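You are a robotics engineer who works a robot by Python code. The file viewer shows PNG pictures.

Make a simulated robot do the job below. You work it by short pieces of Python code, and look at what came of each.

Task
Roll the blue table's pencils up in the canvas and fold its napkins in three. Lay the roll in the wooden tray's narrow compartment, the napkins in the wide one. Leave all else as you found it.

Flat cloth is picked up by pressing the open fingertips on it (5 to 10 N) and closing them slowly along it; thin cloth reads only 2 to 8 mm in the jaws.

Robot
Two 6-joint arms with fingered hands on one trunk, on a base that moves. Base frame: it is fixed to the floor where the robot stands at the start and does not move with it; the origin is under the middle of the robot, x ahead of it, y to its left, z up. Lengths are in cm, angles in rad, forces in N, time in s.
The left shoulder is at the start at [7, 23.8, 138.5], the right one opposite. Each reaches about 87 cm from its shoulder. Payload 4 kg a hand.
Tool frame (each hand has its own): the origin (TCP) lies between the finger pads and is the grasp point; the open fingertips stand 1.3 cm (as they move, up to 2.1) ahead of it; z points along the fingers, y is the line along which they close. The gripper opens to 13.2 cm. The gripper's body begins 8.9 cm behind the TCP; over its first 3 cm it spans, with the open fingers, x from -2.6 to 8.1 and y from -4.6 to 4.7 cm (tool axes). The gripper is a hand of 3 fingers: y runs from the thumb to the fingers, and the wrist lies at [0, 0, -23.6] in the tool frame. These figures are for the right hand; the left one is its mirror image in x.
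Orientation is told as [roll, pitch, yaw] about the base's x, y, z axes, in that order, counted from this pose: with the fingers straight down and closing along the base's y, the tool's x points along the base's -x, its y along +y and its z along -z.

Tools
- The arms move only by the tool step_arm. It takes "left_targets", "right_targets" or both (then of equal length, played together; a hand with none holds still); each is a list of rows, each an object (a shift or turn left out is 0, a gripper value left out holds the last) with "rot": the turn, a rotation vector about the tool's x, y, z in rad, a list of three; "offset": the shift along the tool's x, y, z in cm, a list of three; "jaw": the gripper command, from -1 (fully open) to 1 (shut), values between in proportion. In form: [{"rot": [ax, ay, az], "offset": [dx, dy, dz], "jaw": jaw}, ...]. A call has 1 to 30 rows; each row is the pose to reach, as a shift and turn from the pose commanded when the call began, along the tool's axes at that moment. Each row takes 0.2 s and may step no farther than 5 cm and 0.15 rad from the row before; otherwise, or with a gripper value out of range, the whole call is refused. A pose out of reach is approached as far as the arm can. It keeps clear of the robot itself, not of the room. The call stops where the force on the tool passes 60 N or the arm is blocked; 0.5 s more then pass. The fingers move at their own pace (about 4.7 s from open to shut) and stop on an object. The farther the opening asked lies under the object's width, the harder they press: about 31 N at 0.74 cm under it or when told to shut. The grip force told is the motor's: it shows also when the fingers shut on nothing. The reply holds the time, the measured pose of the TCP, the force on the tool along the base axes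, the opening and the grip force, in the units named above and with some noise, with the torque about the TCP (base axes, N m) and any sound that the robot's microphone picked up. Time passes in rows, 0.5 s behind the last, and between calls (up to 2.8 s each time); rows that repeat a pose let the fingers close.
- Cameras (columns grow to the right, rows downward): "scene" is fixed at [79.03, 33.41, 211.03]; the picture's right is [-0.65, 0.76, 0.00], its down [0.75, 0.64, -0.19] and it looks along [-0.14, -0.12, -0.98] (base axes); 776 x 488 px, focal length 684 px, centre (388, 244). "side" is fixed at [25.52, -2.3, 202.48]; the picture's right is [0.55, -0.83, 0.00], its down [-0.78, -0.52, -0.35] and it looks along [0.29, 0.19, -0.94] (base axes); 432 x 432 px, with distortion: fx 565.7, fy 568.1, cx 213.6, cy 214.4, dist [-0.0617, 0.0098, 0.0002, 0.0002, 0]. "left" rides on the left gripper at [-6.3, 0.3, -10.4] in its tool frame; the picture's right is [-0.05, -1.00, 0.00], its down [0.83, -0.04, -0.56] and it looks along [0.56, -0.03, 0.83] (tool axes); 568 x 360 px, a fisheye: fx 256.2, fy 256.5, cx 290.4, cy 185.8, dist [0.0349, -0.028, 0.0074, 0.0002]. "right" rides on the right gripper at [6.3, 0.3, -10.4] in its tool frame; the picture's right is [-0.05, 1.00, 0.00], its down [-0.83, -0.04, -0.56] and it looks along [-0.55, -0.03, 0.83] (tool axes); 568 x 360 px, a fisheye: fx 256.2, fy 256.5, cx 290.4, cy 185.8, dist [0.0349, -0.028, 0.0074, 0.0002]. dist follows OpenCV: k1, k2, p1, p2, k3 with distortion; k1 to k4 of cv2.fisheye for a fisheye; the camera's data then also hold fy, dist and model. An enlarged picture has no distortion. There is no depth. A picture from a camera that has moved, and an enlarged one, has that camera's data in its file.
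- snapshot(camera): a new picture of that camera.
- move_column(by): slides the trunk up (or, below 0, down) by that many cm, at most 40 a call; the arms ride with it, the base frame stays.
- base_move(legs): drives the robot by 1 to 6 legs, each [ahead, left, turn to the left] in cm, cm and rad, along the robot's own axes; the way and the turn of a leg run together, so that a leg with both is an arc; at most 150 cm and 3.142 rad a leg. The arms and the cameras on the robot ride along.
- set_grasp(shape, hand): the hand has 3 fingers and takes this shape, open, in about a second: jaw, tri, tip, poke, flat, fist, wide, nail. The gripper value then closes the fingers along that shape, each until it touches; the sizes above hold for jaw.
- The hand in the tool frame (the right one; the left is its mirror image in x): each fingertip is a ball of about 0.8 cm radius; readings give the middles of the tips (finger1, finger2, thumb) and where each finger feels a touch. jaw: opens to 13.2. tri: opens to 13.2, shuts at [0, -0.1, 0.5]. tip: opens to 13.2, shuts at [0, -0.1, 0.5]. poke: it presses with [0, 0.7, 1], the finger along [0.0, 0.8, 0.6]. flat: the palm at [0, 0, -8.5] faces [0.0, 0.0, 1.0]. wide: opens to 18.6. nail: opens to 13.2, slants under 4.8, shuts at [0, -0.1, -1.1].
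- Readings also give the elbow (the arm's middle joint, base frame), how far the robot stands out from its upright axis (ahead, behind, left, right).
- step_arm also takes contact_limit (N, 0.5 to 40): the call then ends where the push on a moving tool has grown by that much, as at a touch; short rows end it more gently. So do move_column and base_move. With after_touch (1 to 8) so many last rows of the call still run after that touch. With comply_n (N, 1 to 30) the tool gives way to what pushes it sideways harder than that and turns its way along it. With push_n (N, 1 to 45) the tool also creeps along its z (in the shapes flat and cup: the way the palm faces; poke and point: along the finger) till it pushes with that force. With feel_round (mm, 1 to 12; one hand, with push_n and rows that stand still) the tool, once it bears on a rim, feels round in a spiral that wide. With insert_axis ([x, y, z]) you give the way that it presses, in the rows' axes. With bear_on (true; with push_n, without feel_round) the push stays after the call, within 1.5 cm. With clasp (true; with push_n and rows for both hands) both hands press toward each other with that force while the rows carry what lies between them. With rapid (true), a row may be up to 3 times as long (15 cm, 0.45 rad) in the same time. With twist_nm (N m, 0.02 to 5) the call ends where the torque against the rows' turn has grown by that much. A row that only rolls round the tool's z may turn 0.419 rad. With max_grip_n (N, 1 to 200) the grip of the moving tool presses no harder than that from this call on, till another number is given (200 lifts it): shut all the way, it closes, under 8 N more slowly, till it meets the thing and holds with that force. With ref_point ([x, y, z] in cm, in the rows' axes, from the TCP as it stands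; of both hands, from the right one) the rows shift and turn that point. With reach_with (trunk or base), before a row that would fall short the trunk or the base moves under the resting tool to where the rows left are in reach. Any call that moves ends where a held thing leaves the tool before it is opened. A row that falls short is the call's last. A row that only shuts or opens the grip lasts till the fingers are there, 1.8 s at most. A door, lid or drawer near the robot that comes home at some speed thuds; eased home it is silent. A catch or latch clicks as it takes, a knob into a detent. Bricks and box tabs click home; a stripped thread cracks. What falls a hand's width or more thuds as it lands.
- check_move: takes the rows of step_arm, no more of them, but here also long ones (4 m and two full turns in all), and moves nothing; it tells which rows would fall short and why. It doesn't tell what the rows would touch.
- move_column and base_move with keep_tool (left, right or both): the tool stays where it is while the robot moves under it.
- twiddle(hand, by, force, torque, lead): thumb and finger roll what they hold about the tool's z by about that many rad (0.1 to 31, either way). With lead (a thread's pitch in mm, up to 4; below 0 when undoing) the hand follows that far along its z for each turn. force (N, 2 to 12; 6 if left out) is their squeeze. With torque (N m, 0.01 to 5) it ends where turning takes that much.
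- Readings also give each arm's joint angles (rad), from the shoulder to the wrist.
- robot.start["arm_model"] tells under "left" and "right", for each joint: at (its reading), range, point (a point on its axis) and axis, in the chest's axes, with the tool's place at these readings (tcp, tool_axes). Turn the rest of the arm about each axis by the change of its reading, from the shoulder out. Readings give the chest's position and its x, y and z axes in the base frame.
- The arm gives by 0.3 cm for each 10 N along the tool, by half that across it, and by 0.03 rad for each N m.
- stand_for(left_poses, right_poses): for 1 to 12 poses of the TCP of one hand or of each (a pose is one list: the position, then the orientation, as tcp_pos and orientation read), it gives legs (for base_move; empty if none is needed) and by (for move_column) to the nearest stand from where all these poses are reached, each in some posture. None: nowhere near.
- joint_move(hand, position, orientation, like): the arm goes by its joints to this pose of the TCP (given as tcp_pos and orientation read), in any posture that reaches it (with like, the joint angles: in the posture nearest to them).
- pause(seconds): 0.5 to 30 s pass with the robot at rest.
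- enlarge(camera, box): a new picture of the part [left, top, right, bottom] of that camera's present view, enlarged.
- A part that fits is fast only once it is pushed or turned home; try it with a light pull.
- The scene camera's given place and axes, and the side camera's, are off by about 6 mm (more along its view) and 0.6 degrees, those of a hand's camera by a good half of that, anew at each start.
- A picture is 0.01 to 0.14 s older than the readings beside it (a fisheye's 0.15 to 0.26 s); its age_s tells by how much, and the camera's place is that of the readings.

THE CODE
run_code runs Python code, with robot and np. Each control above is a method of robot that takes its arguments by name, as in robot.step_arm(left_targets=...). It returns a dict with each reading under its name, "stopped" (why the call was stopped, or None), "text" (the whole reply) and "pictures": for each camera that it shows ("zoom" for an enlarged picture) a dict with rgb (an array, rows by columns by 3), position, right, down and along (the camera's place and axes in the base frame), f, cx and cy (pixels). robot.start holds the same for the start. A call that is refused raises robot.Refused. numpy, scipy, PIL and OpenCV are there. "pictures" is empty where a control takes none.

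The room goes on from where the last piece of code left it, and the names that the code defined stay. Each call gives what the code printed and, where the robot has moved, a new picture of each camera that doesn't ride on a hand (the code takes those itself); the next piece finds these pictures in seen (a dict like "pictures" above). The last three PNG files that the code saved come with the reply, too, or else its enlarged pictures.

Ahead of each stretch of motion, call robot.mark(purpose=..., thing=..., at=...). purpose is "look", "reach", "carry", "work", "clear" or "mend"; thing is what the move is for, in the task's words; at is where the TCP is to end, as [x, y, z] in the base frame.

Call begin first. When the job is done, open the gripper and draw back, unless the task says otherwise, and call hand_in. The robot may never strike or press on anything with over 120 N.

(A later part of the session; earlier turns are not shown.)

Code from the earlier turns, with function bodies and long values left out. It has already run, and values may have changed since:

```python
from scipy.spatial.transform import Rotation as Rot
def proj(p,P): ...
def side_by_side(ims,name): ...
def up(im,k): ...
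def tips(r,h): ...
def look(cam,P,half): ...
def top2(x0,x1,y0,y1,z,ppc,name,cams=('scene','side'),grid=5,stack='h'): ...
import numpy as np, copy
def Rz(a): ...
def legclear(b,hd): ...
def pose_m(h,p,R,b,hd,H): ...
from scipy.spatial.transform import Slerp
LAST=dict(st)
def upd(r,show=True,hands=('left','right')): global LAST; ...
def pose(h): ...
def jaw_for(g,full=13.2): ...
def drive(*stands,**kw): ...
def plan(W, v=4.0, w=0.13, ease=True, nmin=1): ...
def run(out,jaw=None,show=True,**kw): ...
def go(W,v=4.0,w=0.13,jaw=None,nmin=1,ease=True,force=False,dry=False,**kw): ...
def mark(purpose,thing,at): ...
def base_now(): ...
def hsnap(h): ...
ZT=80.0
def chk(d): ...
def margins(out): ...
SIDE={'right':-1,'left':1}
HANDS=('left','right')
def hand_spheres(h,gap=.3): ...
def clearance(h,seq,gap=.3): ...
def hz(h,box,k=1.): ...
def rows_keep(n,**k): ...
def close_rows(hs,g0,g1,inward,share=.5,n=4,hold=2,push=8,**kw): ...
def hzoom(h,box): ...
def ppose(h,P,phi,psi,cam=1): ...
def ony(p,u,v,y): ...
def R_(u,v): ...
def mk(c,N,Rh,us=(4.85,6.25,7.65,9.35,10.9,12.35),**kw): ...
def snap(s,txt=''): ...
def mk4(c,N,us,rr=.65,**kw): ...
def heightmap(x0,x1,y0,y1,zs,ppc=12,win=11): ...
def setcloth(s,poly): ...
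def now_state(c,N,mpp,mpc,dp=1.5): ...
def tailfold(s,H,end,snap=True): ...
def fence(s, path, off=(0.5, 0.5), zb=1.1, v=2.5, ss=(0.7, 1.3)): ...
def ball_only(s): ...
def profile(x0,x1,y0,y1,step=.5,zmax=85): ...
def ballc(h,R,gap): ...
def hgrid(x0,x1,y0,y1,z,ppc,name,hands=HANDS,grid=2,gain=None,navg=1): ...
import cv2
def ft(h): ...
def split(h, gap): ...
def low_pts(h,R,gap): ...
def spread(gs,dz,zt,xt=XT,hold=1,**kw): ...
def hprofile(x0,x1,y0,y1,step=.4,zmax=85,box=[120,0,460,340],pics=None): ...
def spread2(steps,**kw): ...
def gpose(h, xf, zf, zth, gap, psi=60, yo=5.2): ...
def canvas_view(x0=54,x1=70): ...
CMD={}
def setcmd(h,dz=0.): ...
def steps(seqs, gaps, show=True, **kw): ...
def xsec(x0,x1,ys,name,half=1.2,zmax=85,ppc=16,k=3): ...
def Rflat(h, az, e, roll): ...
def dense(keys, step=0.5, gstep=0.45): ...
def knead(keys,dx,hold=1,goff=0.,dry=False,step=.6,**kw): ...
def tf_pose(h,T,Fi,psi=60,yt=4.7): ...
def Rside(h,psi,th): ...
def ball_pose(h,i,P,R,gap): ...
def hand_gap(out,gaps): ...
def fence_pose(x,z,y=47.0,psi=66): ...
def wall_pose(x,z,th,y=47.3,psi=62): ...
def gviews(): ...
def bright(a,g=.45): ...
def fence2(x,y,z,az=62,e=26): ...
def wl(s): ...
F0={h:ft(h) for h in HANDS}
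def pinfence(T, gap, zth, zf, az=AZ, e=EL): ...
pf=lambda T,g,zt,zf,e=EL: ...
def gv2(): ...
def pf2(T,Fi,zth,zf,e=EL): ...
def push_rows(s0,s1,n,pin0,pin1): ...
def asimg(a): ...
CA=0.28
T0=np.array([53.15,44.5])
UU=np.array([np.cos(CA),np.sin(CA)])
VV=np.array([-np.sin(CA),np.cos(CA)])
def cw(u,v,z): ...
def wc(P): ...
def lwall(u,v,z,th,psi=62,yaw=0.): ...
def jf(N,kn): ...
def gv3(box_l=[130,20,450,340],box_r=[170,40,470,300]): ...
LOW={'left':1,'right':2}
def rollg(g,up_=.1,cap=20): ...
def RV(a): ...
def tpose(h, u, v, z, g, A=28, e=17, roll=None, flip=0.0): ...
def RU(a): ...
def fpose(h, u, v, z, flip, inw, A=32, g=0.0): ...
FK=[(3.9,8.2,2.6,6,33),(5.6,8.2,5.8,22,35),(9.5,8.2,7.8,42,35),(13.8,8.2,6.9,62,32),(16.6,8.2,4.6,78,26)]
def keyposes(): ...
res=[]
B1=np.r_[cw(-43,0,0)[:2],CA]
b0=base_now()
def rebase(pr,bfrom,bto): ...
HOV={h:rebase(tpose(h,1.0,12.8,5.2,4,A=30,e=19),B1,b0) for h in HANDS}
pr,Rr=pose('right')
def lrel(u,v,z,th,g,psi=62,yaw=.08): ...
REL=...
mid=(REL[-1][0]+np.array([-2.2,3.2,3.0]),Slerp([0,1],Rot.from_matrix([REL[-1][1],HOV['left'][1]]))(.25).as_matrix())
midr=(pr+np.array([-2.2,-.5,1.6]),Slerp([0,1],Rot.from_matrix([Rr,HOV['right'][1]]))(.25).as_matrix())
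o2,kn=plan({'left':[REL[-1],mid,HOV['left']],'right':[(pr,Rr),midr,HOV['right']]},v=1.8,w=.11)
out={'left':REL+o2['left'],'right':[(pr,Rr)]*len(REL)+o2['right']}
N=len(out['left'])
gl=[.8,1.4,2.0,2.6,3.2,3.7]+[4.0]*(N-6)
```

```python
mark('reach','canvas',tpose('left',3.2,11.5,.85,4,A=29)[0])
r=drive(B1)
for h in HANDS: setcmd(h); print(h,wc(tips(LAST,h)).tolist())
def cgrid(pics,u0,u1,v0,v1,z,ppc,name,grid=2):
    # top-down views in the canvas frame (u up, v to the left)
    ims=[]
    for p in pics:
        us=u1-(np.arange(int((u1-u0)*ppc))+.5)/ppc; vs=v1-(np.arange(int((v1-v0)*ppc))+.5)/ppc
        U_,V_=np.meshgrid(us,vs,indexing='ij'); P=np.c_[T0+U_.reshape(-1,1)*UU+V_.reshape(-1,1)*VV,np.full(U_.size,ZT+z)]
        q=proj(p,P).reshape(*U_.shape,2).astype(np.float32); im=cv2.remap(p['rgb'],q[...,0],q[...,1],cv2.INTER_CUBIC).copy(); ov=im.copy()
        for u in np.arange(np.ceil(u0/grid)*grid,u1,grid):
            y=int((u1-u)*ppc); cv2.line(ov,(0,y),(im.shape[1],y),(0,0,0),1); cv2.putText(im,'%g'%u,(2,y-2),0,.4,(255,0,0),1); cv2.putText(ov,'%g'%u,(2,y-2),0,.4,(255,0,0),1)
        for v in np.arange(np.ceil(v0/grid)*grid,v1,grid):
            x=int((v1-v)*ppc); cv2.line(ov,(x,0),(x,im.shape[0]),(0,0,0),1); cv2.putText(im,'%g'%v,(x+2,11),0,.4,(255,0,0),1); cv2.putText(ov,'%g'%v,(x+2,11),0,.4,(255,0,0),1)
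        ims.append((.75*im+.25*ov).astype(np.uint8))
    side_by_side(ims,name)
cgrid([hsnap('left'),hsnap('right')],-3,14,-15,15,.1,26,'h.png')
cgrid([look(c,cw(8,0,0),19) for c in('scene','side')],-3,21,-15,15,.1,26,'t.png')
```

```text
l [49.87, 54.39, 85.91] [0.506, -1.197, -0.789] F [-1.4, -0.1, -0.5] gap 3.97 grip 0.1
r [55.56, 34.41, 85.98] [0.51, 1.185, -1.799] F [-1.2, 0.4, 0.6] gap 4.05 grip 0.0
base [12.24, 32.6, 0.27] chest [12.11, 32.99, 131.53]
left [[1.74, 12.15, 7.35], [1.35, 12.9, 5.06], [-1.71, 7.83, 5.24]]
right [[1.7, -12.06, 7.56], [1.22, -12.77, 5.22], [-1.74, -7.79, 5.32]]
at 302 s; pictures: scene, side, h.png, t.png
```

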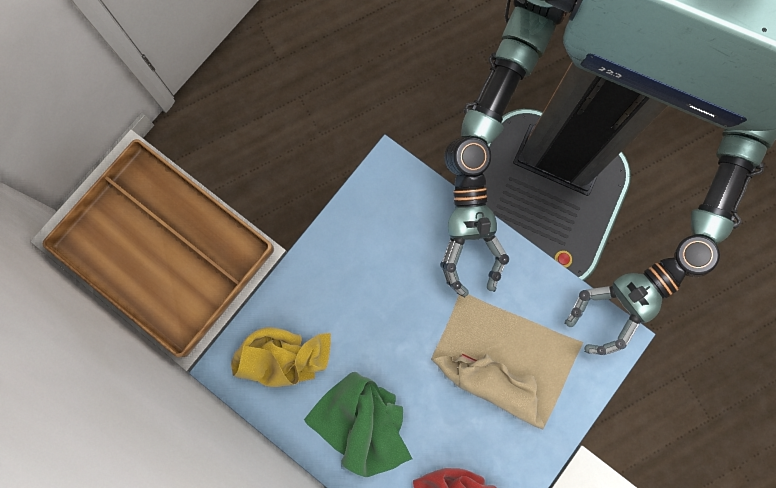

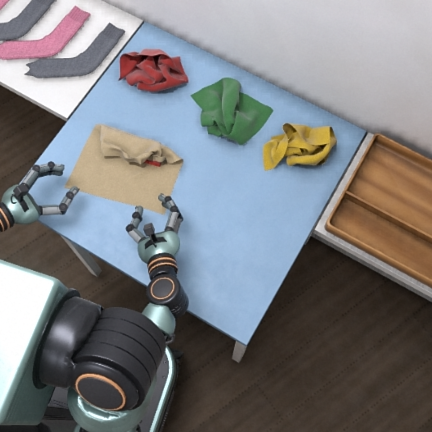

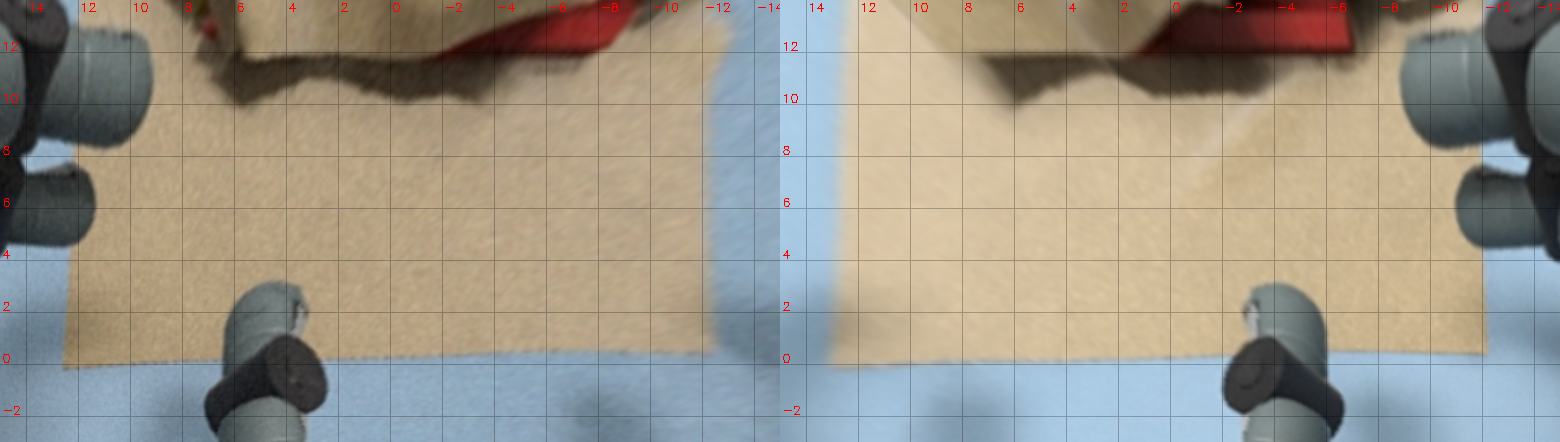

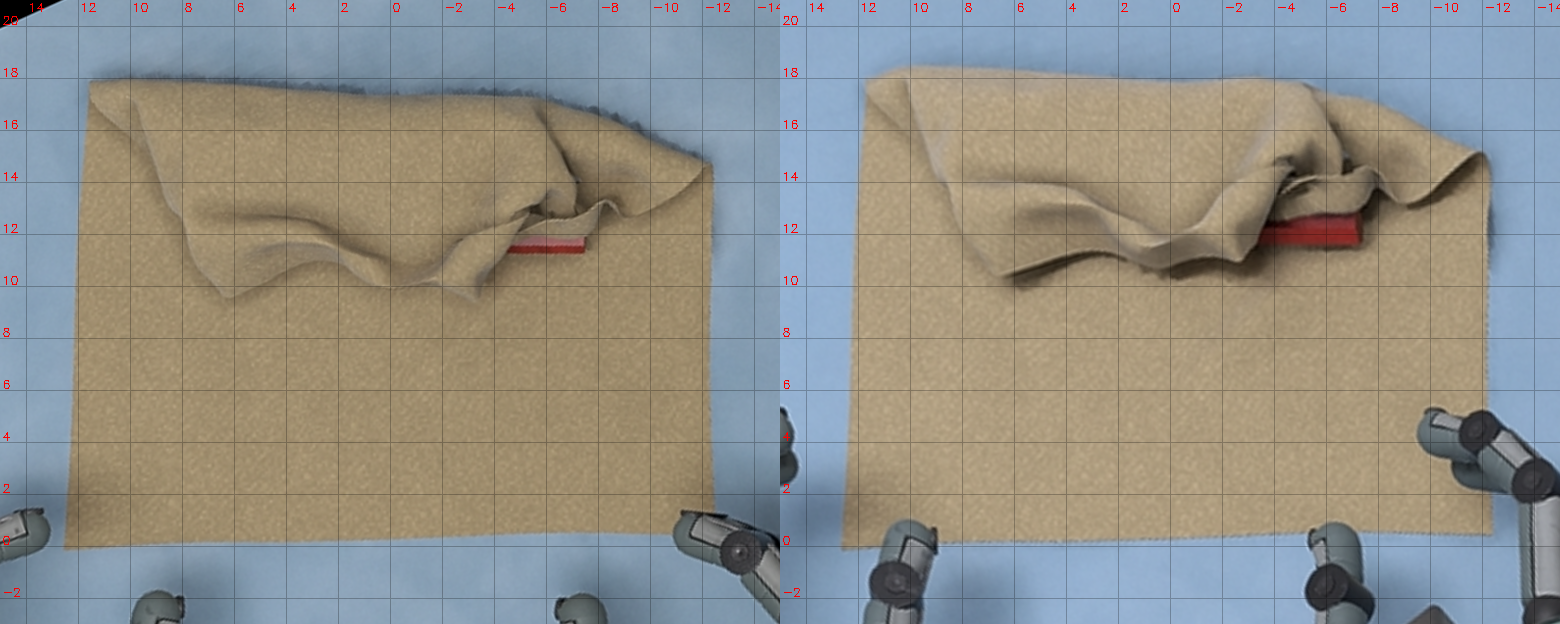

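```python
PU={'left':3.1,'right':3.6}; PV={'left':11.55,'right':11.4}
def tp(h,z,g=4,A=29,du=0.,dv=0.,up_=.05): return tpose(h,PU[h]+du,PV[h]+dv,z,g,A=A,roll=rollg(g,up_))
r=go({h:[tp(h,2.2,du=-.3,dv=.15),tp(h,1.3)] for h in HANDS},v=1.0,w=.05,show=False)
for h in HANDS: CMD[h]=tp(h,1.3); print(h,wc(tips(LAST,h)).tolist()); F0[h]=ft(h)
def loads(h):
    F,T=ft(h); F=F-F0[h][0]; T=(T-F0[h][1])*100; P=tips(LAST,h)-pose(h)[0]; a=P[2]-[0,0,.8]; b=P[int(np.argmin(P[:2,2]))]-[0,0,.8]
    d=(b-a)[:2]; L=np.linalg.norm(d); d=d/L; n=np.array([d[1],-d[0],0.]); Fh=np.r_[F[:2],0]
    M=(T-np.cross((a+b)/2,Fh)-np.cross(a,[0,0,F[2]]))@n; Nb=M/L
    dd=np.r_[d,0]; Ml=(T-np.cross((a+b)/2,Fh)-np.cross(a,[0,0,F[2]-Nb])-np.cross(b,[0,0,Nb]))@dd
    return 'F',F.round(1).tolist(),'thumb',round(F[2]-Nb,1),'finger',round(Nb,1),'pitch moment',round(Ml,1)
r=steps({h:[tp(h,z) for z in(1.1,.9,.75,.68,.68,.68)] for h in HANDS},[None]*6,show=False)
for h in HANDS: print(h,wc(tips(LAST,h)).tolist(),loads(h))
side_by_side([up(hz(h,[190,90,390,260]),1.35) for h in HANDS],'h1.png')
```

```text
left [[3.55, 10.86, 3.52], [3.22, 11.59, 1.22], [0.24, 6.47, 1.34]]
right [[4.0, -10.72, 3.64], [3.59, -11.38, 1.27], [0.67, -6.38, 1.36]]
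left [[3.49, 10.86, 2.99], [3.16, 11.58, 0.69], [0.19, 6.46, 0.81]] ('F', [0.4, 0.3, 2.5], 'thumb', np.float64(2.7), 'finger', np.float64(-0.2), 'pitch moment', np.float64(-5.0))
right [[4.02, -10.69, 3.14], [3.61, -11.36, 0.77], [0.69, -6.35, 0.86]] ('F', [0.4, 0.6, 3.3], 'thumb', np.float64(3.2), 'finger', np.float64(0.1), 'pitch moment', np.float64(1.8))
at 305 s; pictures: scene, side, h1.png
```

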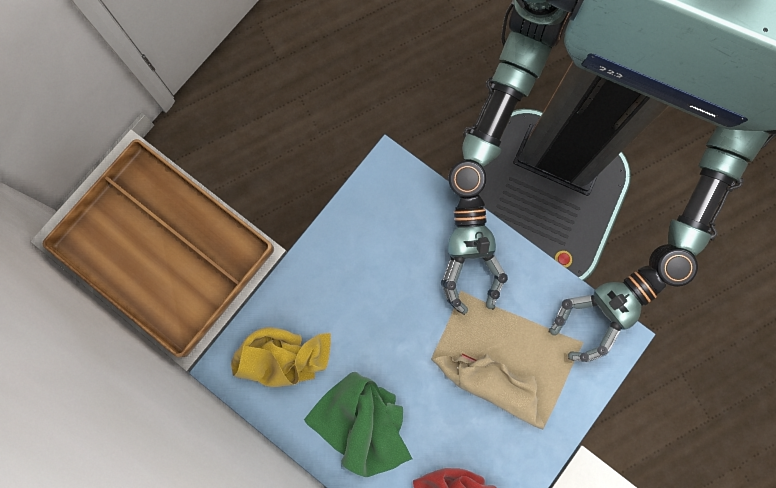

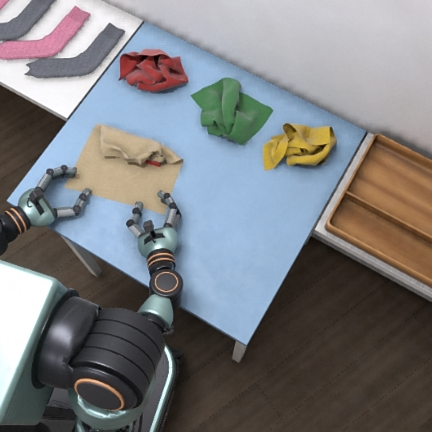

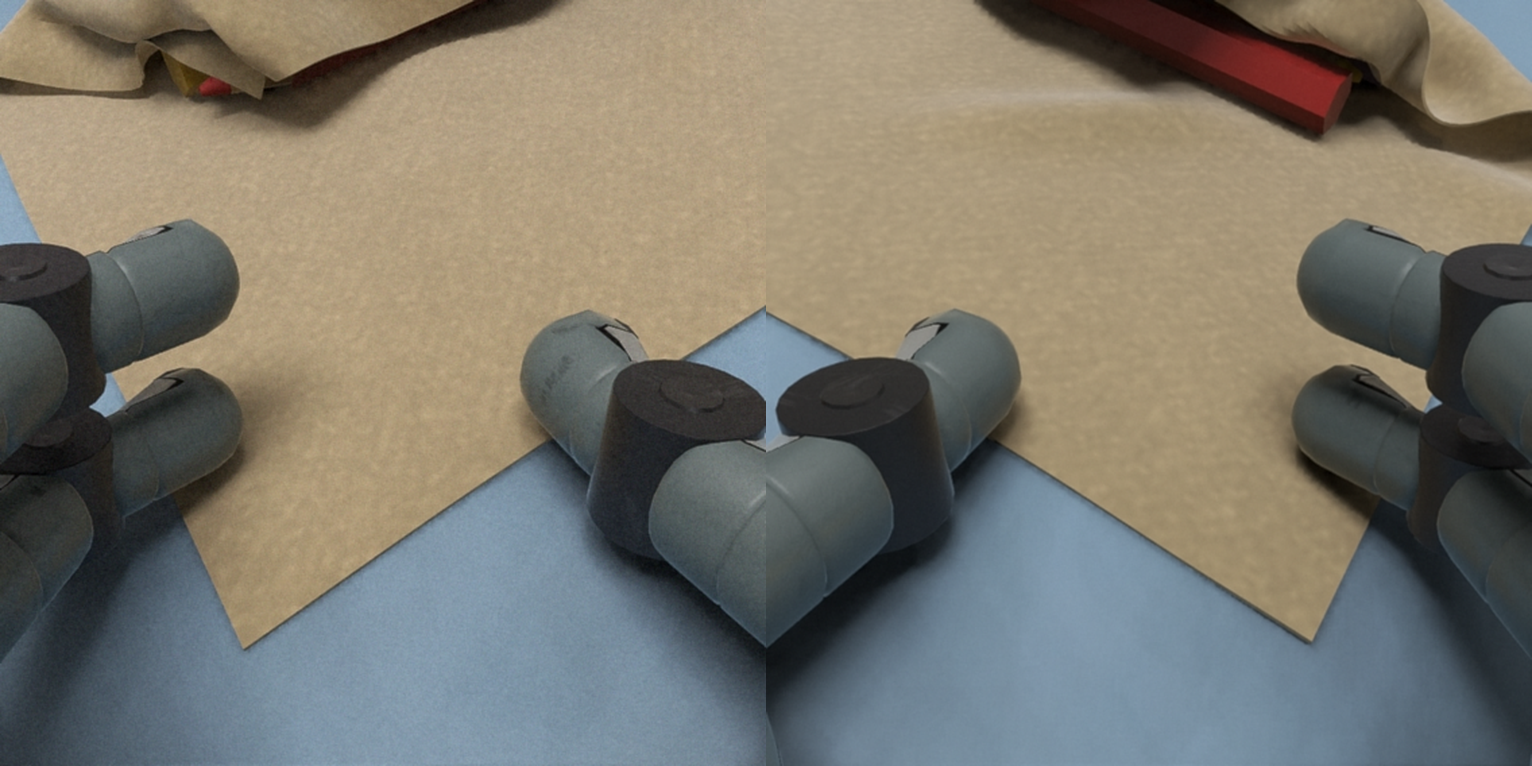

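```python
r=steps({h:[tp(h,z,up_=u_) for z,u_ in((.6,.14),(.52,.24),(.52,.24),(.52,.24))] for h in HANDS},[None]*4,show=False)
for h in HANDS: print(h,wc(tips(LAST,h)).tolist(),loads(h))
side_by_side([up(hz('left',[185,150,255,220]),1.2),up(hz('right',[322,150,392,220]),1.2)],'h1.png')
```

```text
left [[3.49, 10.92, 2.95], [3.19, 11.64, 0.71], [0.22, 6.44, 0.9]] ('F', [0.4, 0.1, 3.5], 'thumb', np.float64(0.4), 'finger', np.float64(3.1), 'pitch moment', np.float64(-1.4))
right [[4.05, -10.79, 3.09], [3.6, -11.4, 0.71], [0.74, -6.36, 0.96]] ('F', [-0.3, -0.3, 4.4], 'thumb', np.float64(0.6), 'finger', np.float64(3.8), 'pitch moment', np.float64(-1.3))
at 306 s; pictures: scene, side, h1.png
```

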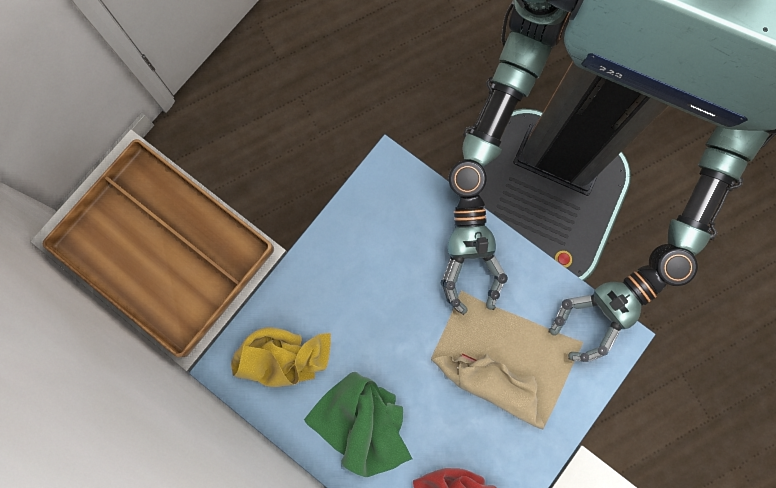

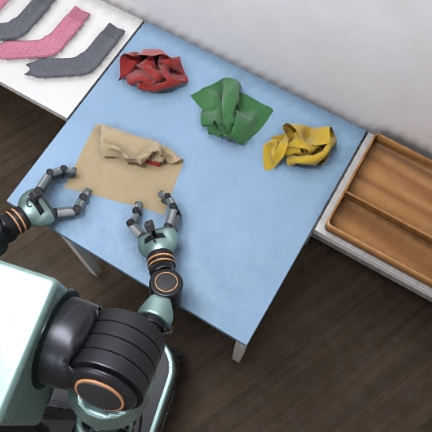

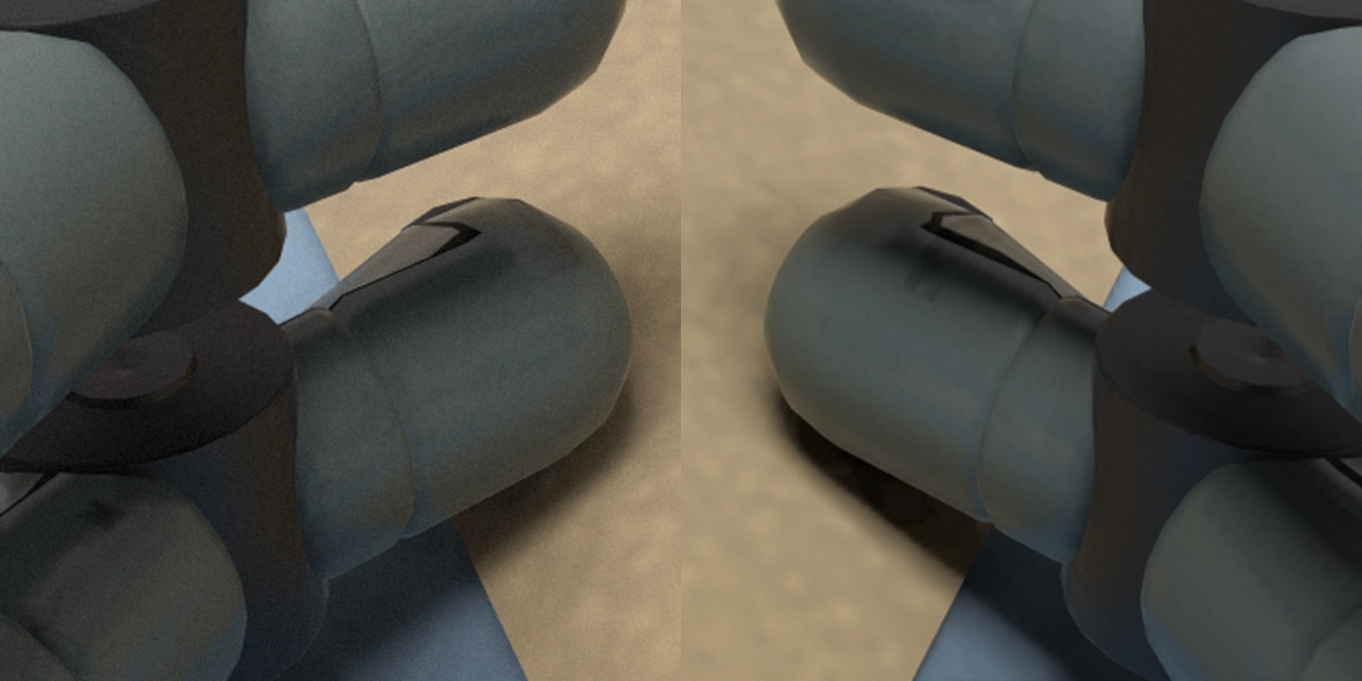

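```python
def cl(h,g,z=.5):
    a=(4-g)/4; A=29+2.5*a; R=Rz(CA)@Rflat(h,A,17,rollg(g,.22)); B=ballc(h,R,g); vt={'left':6.45,'right':6.37}[h]
    dv=SIDE[h]*((B[LOW[h]]-B[0])[:2]@VV)
    return ball_pose(h,LOW[h],cw(PU[h]+.3*a,SIDE[h]*(vt+dv),z),R,g)
gs=[3.6,3.2,2.8,2.4,2.0,2.0]
r=steps({h:[cl(h,g) for g in gs] for h in HANDS},gs,show=False)
for h in HANDS: print(h,r[h+'_finger_gap'],wc(tips(LAST,h)).tolist(),loads(h))
side_by_side([up(hz(h,[190,90,390,260]),1.35) for h in HANDS],'h1.png')
```

```text
left 1.77 [[3.15, 8.62, 2.83], [3.28, 9.8, 0.73], [1.44, 7.03, 1.21]] ('F', [0.7, 1.4, 5.2], 'thumb', np.float64(0.8), 'finger', np.float64(4.4), 'pitch moment', np.float64(-0.9))
right 2.01 [[4.05, -8.8, 2.82], [4.3, -10.04, 0.7], [1.85, -6.36, 0.94]] ('F', [0.0, 0.1, 3.2], 'thumb', np.float64(1.8), 'finger', np.float64(1.4), 'pitch moment', np.float64(-2.1))
at 308 s; pictures: scene, side, h1.png
```

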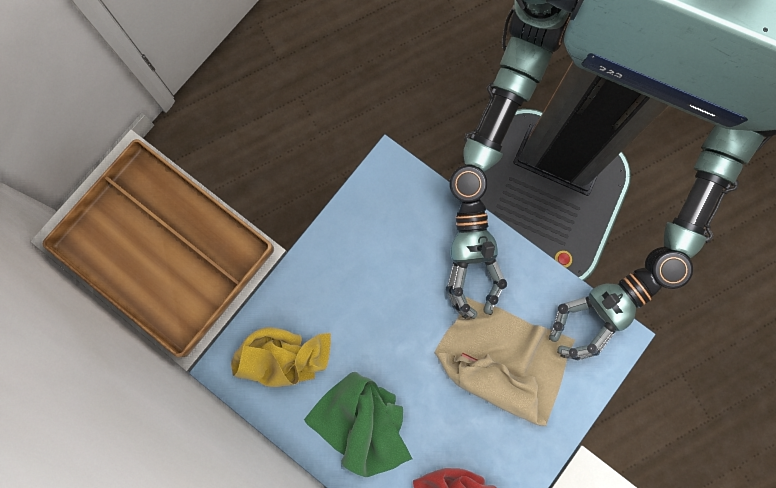

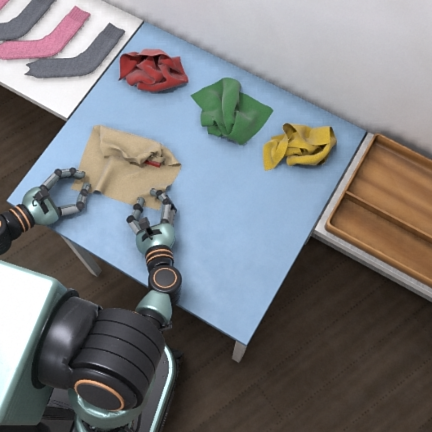

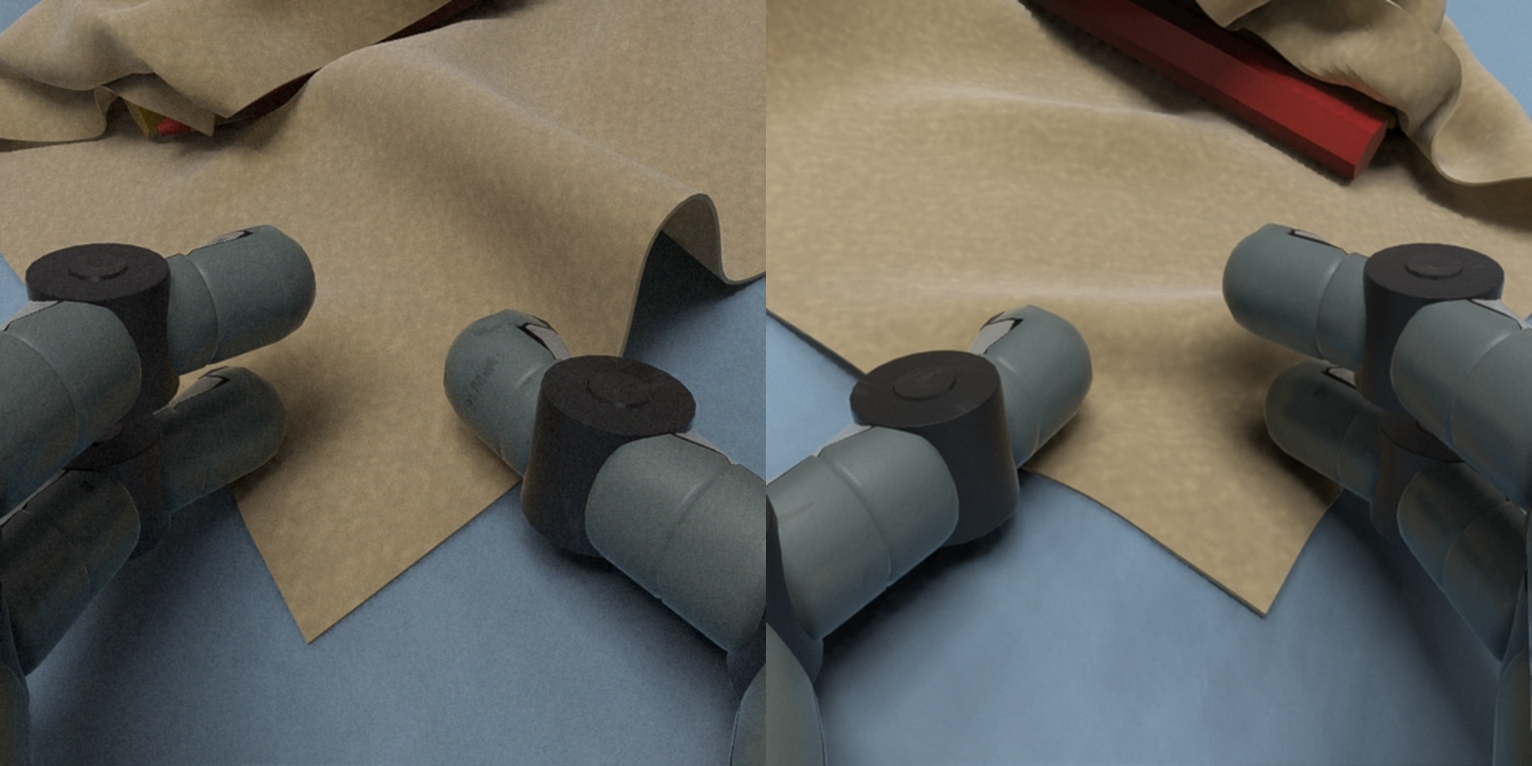

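```python
for h in HANDS:
    p,R=pose(h); pc,Rc=CMD[h]; print(h,LAST[h+'_fingertips'],'dp',(p-pc).round(2),'dR tool deg',np.degrees(Rot.from_matrix(Rc.T@R).as_rotvec()).round(2))
print([l for l in r['text'].split('\n') if 'finger' in l or 'touch' in l])
cgrid([look(c,cw(8,0,0),19) for c in('scene','side')],-3,21,-15,15,.1,26,'t.png')
```

```text
left [[-1.2, 1.33, 0.35], [1.15, 1.82, 0.49], [-0.09, -1.28, 0.17]] dp [0.   0.04 0.17] dR tool deg [ 0.03 -0.15  0.22]
right [[1.15, 1.8, 0.52], [-1.23, 2.4, 0.74], [0.05, -1.82, 0.42]] dp [0.01 0.02 0.14] dR tool deg [-0.07  0.27 -0.19]
['left_finger_gap: 1.77', 'left_fingertips: [[-1.2, 1.33, 0.35], [1.15, 1.82, 0.49], [-0.09, -1.28, 0.17]]', 'right_finger_gap: 2.01', 'right_fingertips: [[1.15, 1.8, 0.52], [-1.23, 2.4, 0.74], [0.05, -1.82, 0.42]]']
at 308 s; pictures: t.png
```

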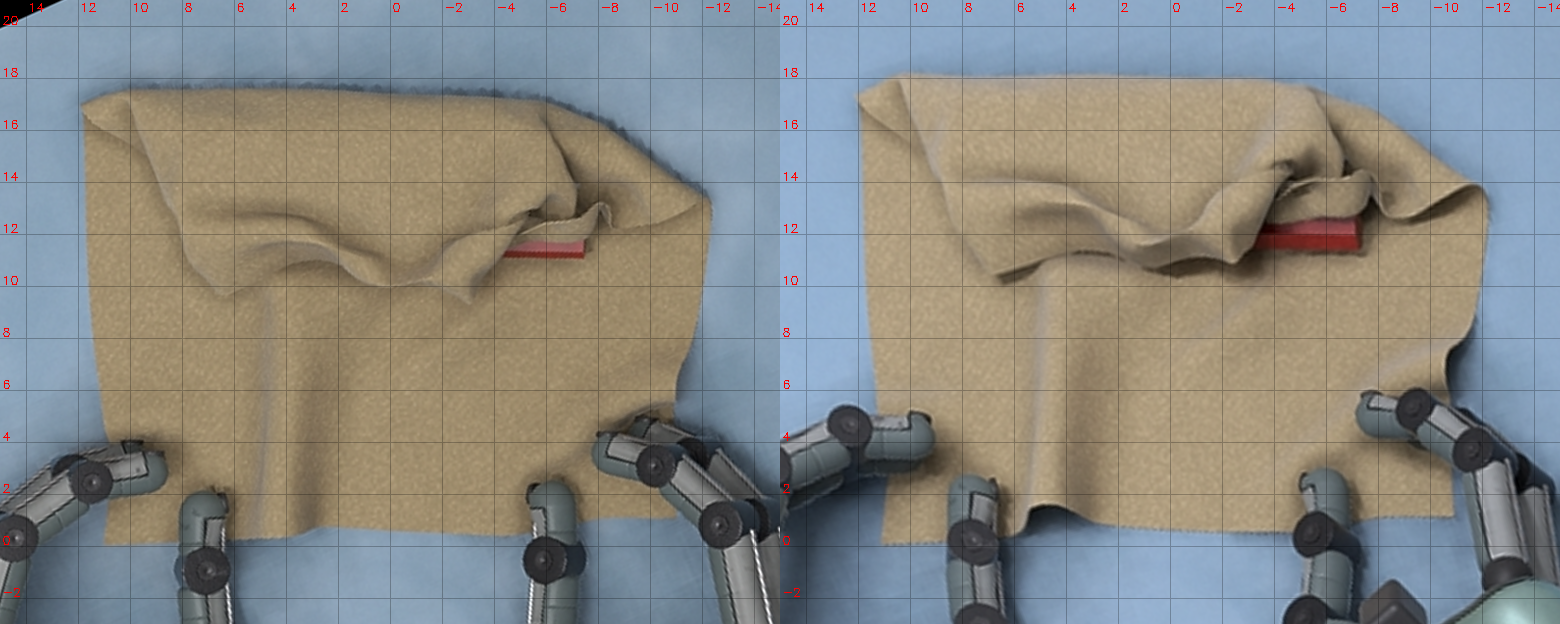

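```python
def cl(h,g,z=.5,up_=None,du=0.):
    a=(4-g)/4; A=28+3.5*a; r0=rollg(g,.2,30); up_=.13+.45*np.sin(np.radians(r0)) if up_ is None else up_
    R=Rz(CA)@Rflat(h,A,17.3,rollg(g,up_,21.5)); B=ballc(h,R,g); vt={'left':6.45,'right':6.37}[h]
    dv=SIDE[h]*((B[LOW[h]]-B[0])[:2]@VV)
    return ball_pose(h,LOW[h],cw(PU[h]+.15+du-.1*a,SIDE[h]*(vt+dv),z),R,g)
mark('mend','canvas',cl('left',0)[0])
gs=[2.5,3.0,3.5,4.0,4.4,4.4]
r=steps({h:[cl(h,g,.55,.3) for g in gs] for h in HANDS},gs,show=False)
for h in HANDS: print(h,r[h+'_finger_gap'],r[h+'_fingertips'],wc(tips(LAST,h)).tolist(),loads(h))
side_by_side([up(hz(h,[190,90,390,260]),1.35) for h in HANDS],'h1.png')
```

```text
left 4.54 [[-1.17, 2.93, 0.53], [1.22, 3.29, 0.49], [-0.01, -3.05, 0.36]] [[3.66, 11.16, 2.87], [3.35, 12.12, 0.67], [0.32, 6.42, 0.97]] ('F', [0.4, -0.5, 2.1], 'thumb', np.float64(0.0), 'finger', np.float64(2.1), 'pitch moment', np.float64(-4.6))
right 3.72 [[1.15, 2.06, 0.34], [-1.19, 2.61, 0.38], [0.01, -2.09, 0.14]] [[3.74, -10.49, 2.85], [3.6, -11.57, 0.71], [1.29, -7.34, 1.24]] ('F', [1.1, -1.0, 4.0], 'thumb', np.float64(0.2), 'finger', np.float64(3.8), 'pitch moment', np.float64(10.2))
at 309 s; pictures: scene, side, h1.png
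```

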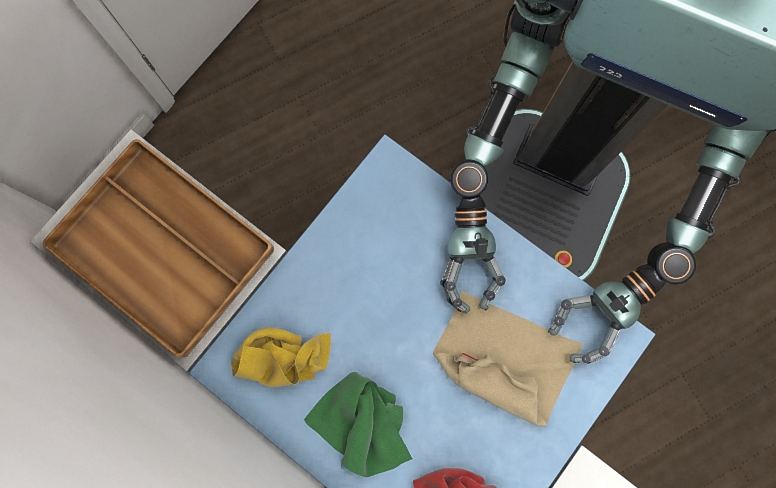

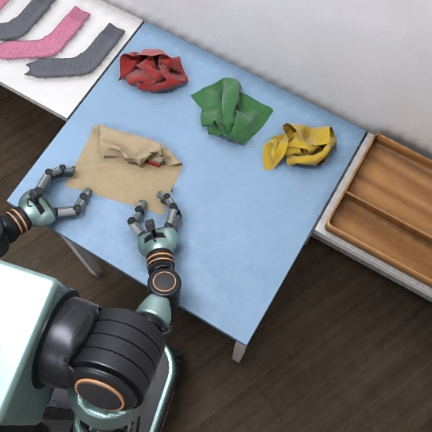

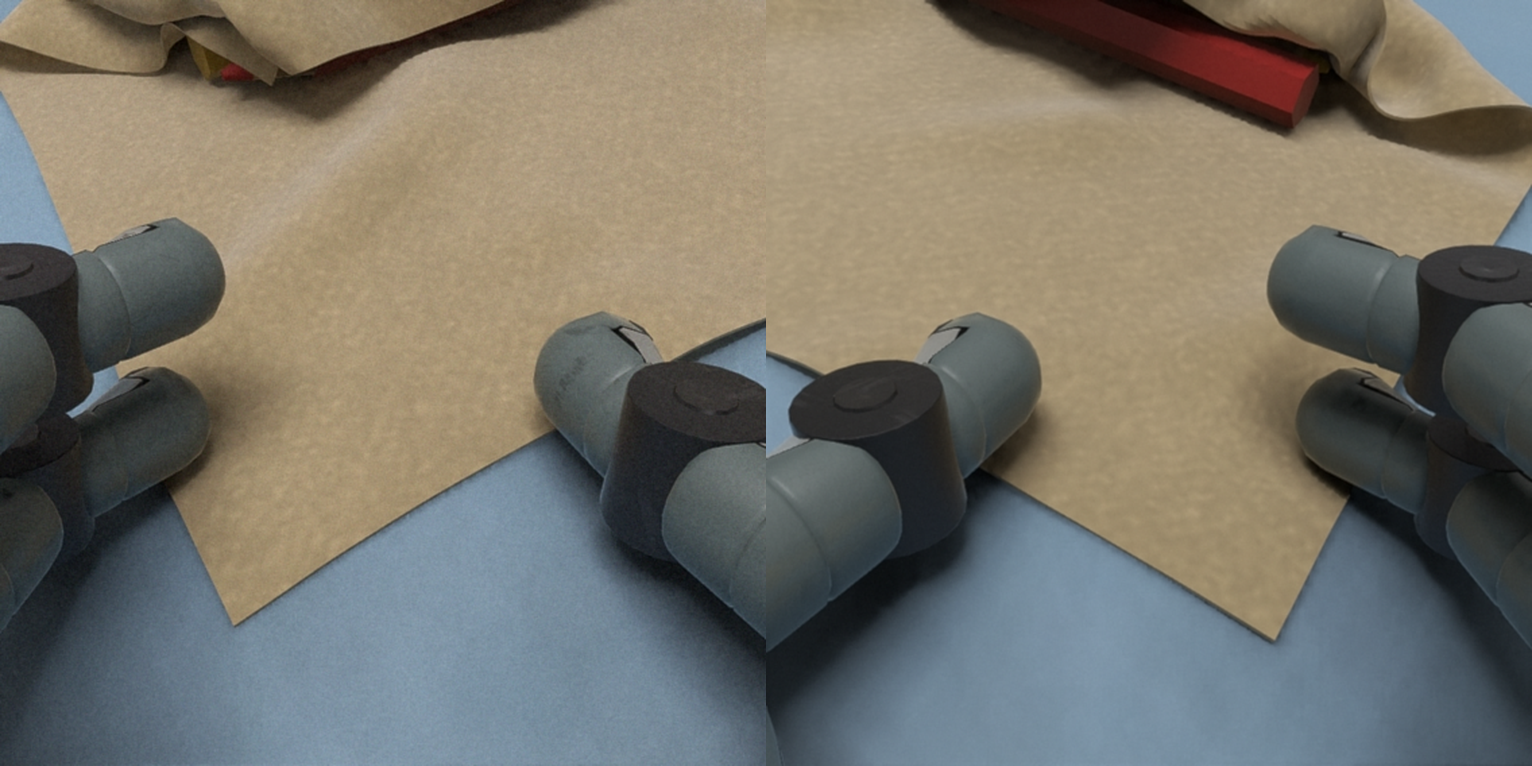

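```python
def fresh():
    r=robot.snapshot(camera='right'); upd(r,False); return r
r=fresh(); print([k for k in r.keys()])
for h in HANDS: print(h,LAST[h+'_finger_gap'],LAST[h+'_gripper_force'],LAST[h+'_fingertips'],wc(tips(LAST,h)).tolist(),loads(h))
print(r['text'])
cgrid([look(c,cw(8,0,0),19) for c in('scene','side')],-3,21,-15,15,.1,26,'t.png')
```

```text
['stopped', 'text', 'taken', 'pictures']
left 4.54 0.0 [[-1.17, 2.93, 0.53], [1.22, 3.29, 0.49], [-0.01, -3.05, 0.36]] [[3.66, 11.16, 2.87], [3.35, 12.12, 0.67], [0.32, 6.42, 0.97]] ('F', [0.4, -0.5, 2.1], 'thumb', np.float64(0.0), 'finger', np.float64(2.1), 'pitch moment', np.float64(-4.6))
right 3.72 0.0 [[1.15, 2.06, 0.34], [-1.19, 2.61, 0.38], [0.01, -2.09, 0.14]] [[3.74, -10.49, 2.85], [3.6, -11.57, 0.71], [1.29, -7.34, 1.24]] ('F', [1.1, -1.0, 4.0], 'thumb', np.float64(0.2), 'finger', np.float64(3.8), 'pitch moment', np.float64(10.2))
taken
at 310 s; pictures: t.png
```

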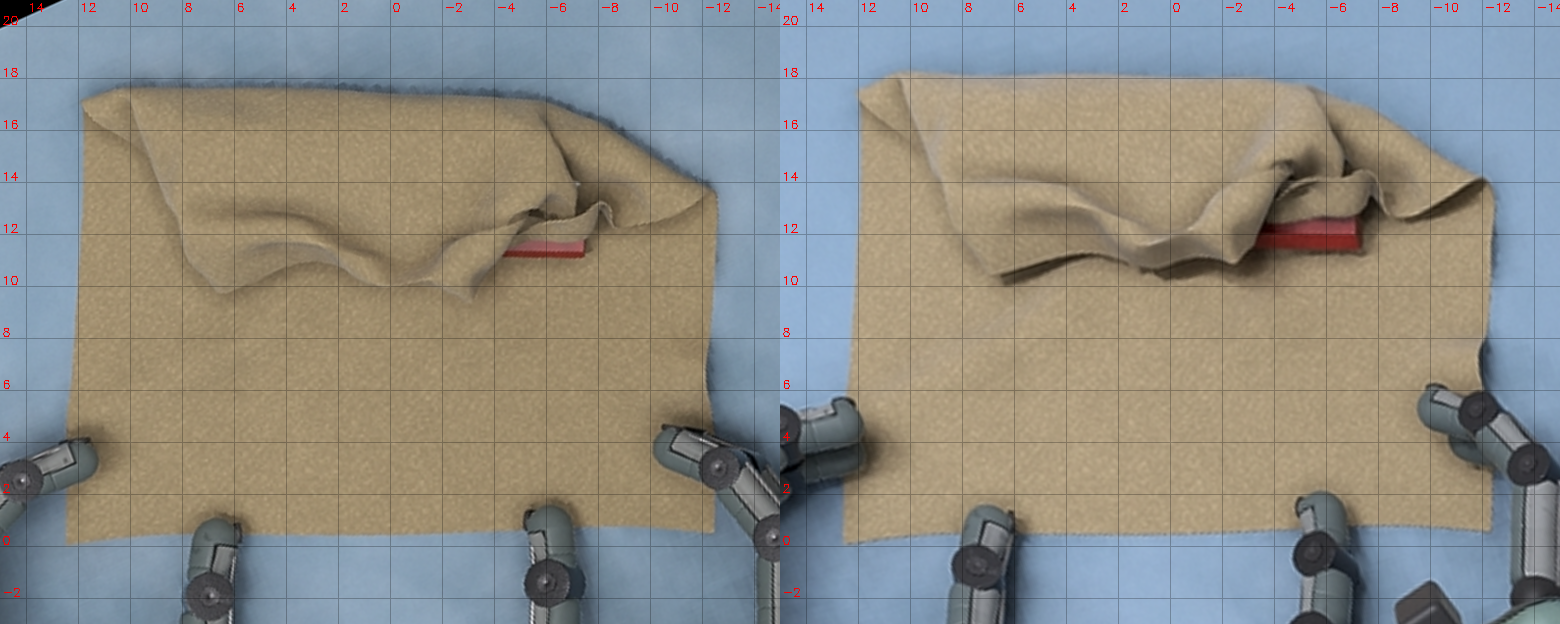

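```python
DU={'left':.38,'right':.22}
def c2(h,g,z,up_=None): return cl(h,g,z,up_,DU[h])
r=steps({h:[cl(h,4.4,.9,.3),cl(h,4.2,1.0,.25,DU[h]*.6),c2(h,4,1.0),c2(h,4,.9),c2(h,4,.55),c2(h,4,.3),c2(h,4,.2),c2(h,4,.2),c2(h,4,.2)] for h in HANDS},[None,4.0]+[None]*7,show=False)
for h in HANDS: print(h,r[h+'_finger_gap'],r[h+'_fingertips'],wc(tips(LAST,h)).tolist(),loads(h))
side_by_side([up(hz(h,[190,90,390,260]),1.35) for h in HANDS],'h1.png')
```

```text
left 3.95 [[-1.16, 2.67, 0.5], [1.21, 2.79, 0.48], [-0.02, -3.01, 0.42]] [[3.98, 10.71, 2.89], [3.62, 11.51, 0.69], [0.84, 6.28, 0.87]] ('F', [0.2, -0.4, 9.1], 'thumb', np.float64(1.7), 'finger', np.float64(7.4), 'pitch moment', np.float64(-2.0))
right 3.97 [[1.24, 2.86, 0.54], [-1.24, 2.79, 0.55], [-0.01, -2.95, 0.44]] [[4.48, -10.78, 2.96], [4.02, -11.43, 0.61], [1.23, -6.27, 0.85]] ('F', [-0.4, 0.5, 8.7], 'thumb', np.float64(4.7), 'finger', np.float64(4.0), 'pitch moment', np.float64(0.2))
at 312 s; pictures: scene, side, h1.png
```

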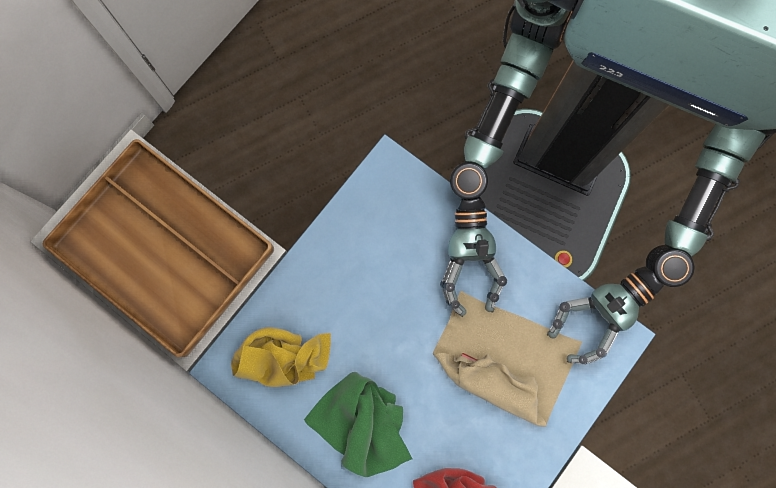

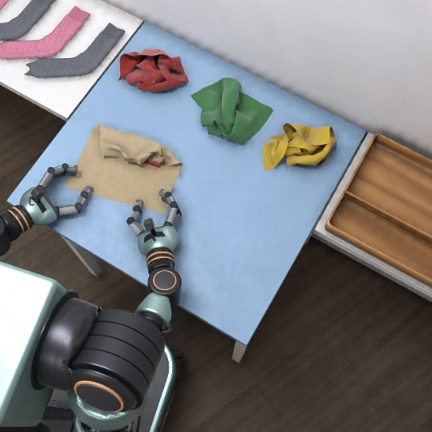

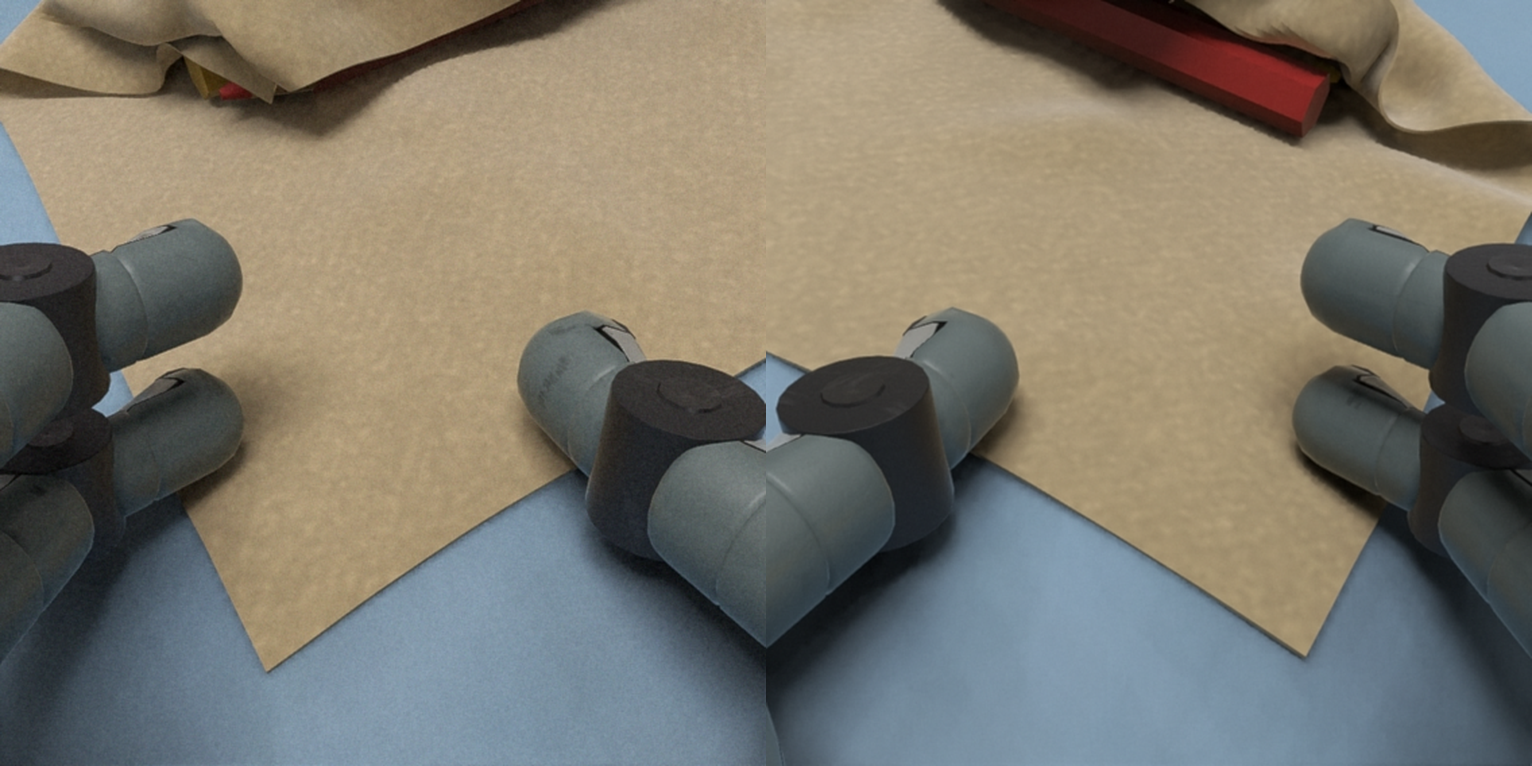

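```python
UP={'left':-.02,'right':.03}
def c3(h,g,z=.1): return cl(h,g,z,.13+.45*np.sin(np.radians(rollg(g,.2,30)))+UP[h],DU[h])
gs=[3.6,3.2,2.8,2.4,2.0,2.0]
r=steps({h:[c3(h,g) for g in gs] for h in HANDS},gs,show=False)
for h in HANDS: print(h,r[h+'_finger_gap'],r[h+'_gripper_force'],r[h+'_fingertips'],wc(tips(LAST,h)).tolist(),loads(h))
side_by_side([up(hz(h,[190,90,390,260]),1.35) for h in HANDS],'h1.png')
```

```text
left 1.94 0.0 [[-1.15, 1.77, 0.52], [1.2, 2.09, 0.76], [0.01, -1.78, 0.37]] [[3.75, 8.91, 2.81], [3.86, 9.91, 0.65], [1.57, 6.55, 0.9]] ('F', [-2.2, -0.6, 9.4], 'thumb', np.float64(0.4), 'finger', np.float64(9.0), 'pitch moment', np.float64(-8.1))
right 1.88 0.2 [[1.28, 1.85, 0.54], [-1.14, 2.0, 0.72], [0.02, -1.93, 0.39]] [[4.15, -8.83, 2.94], [4.09, -9.72, 0.68], [1.83, -6.3, 0.92]] ('F', [-2.4, -0.3, 9.0], 'thumb', np.float64(0.6), 'finger', np.float64(8.4), 'pitch moment', np.float64(7.3))
at 313 s; pictures: scene, side, h1.png
```

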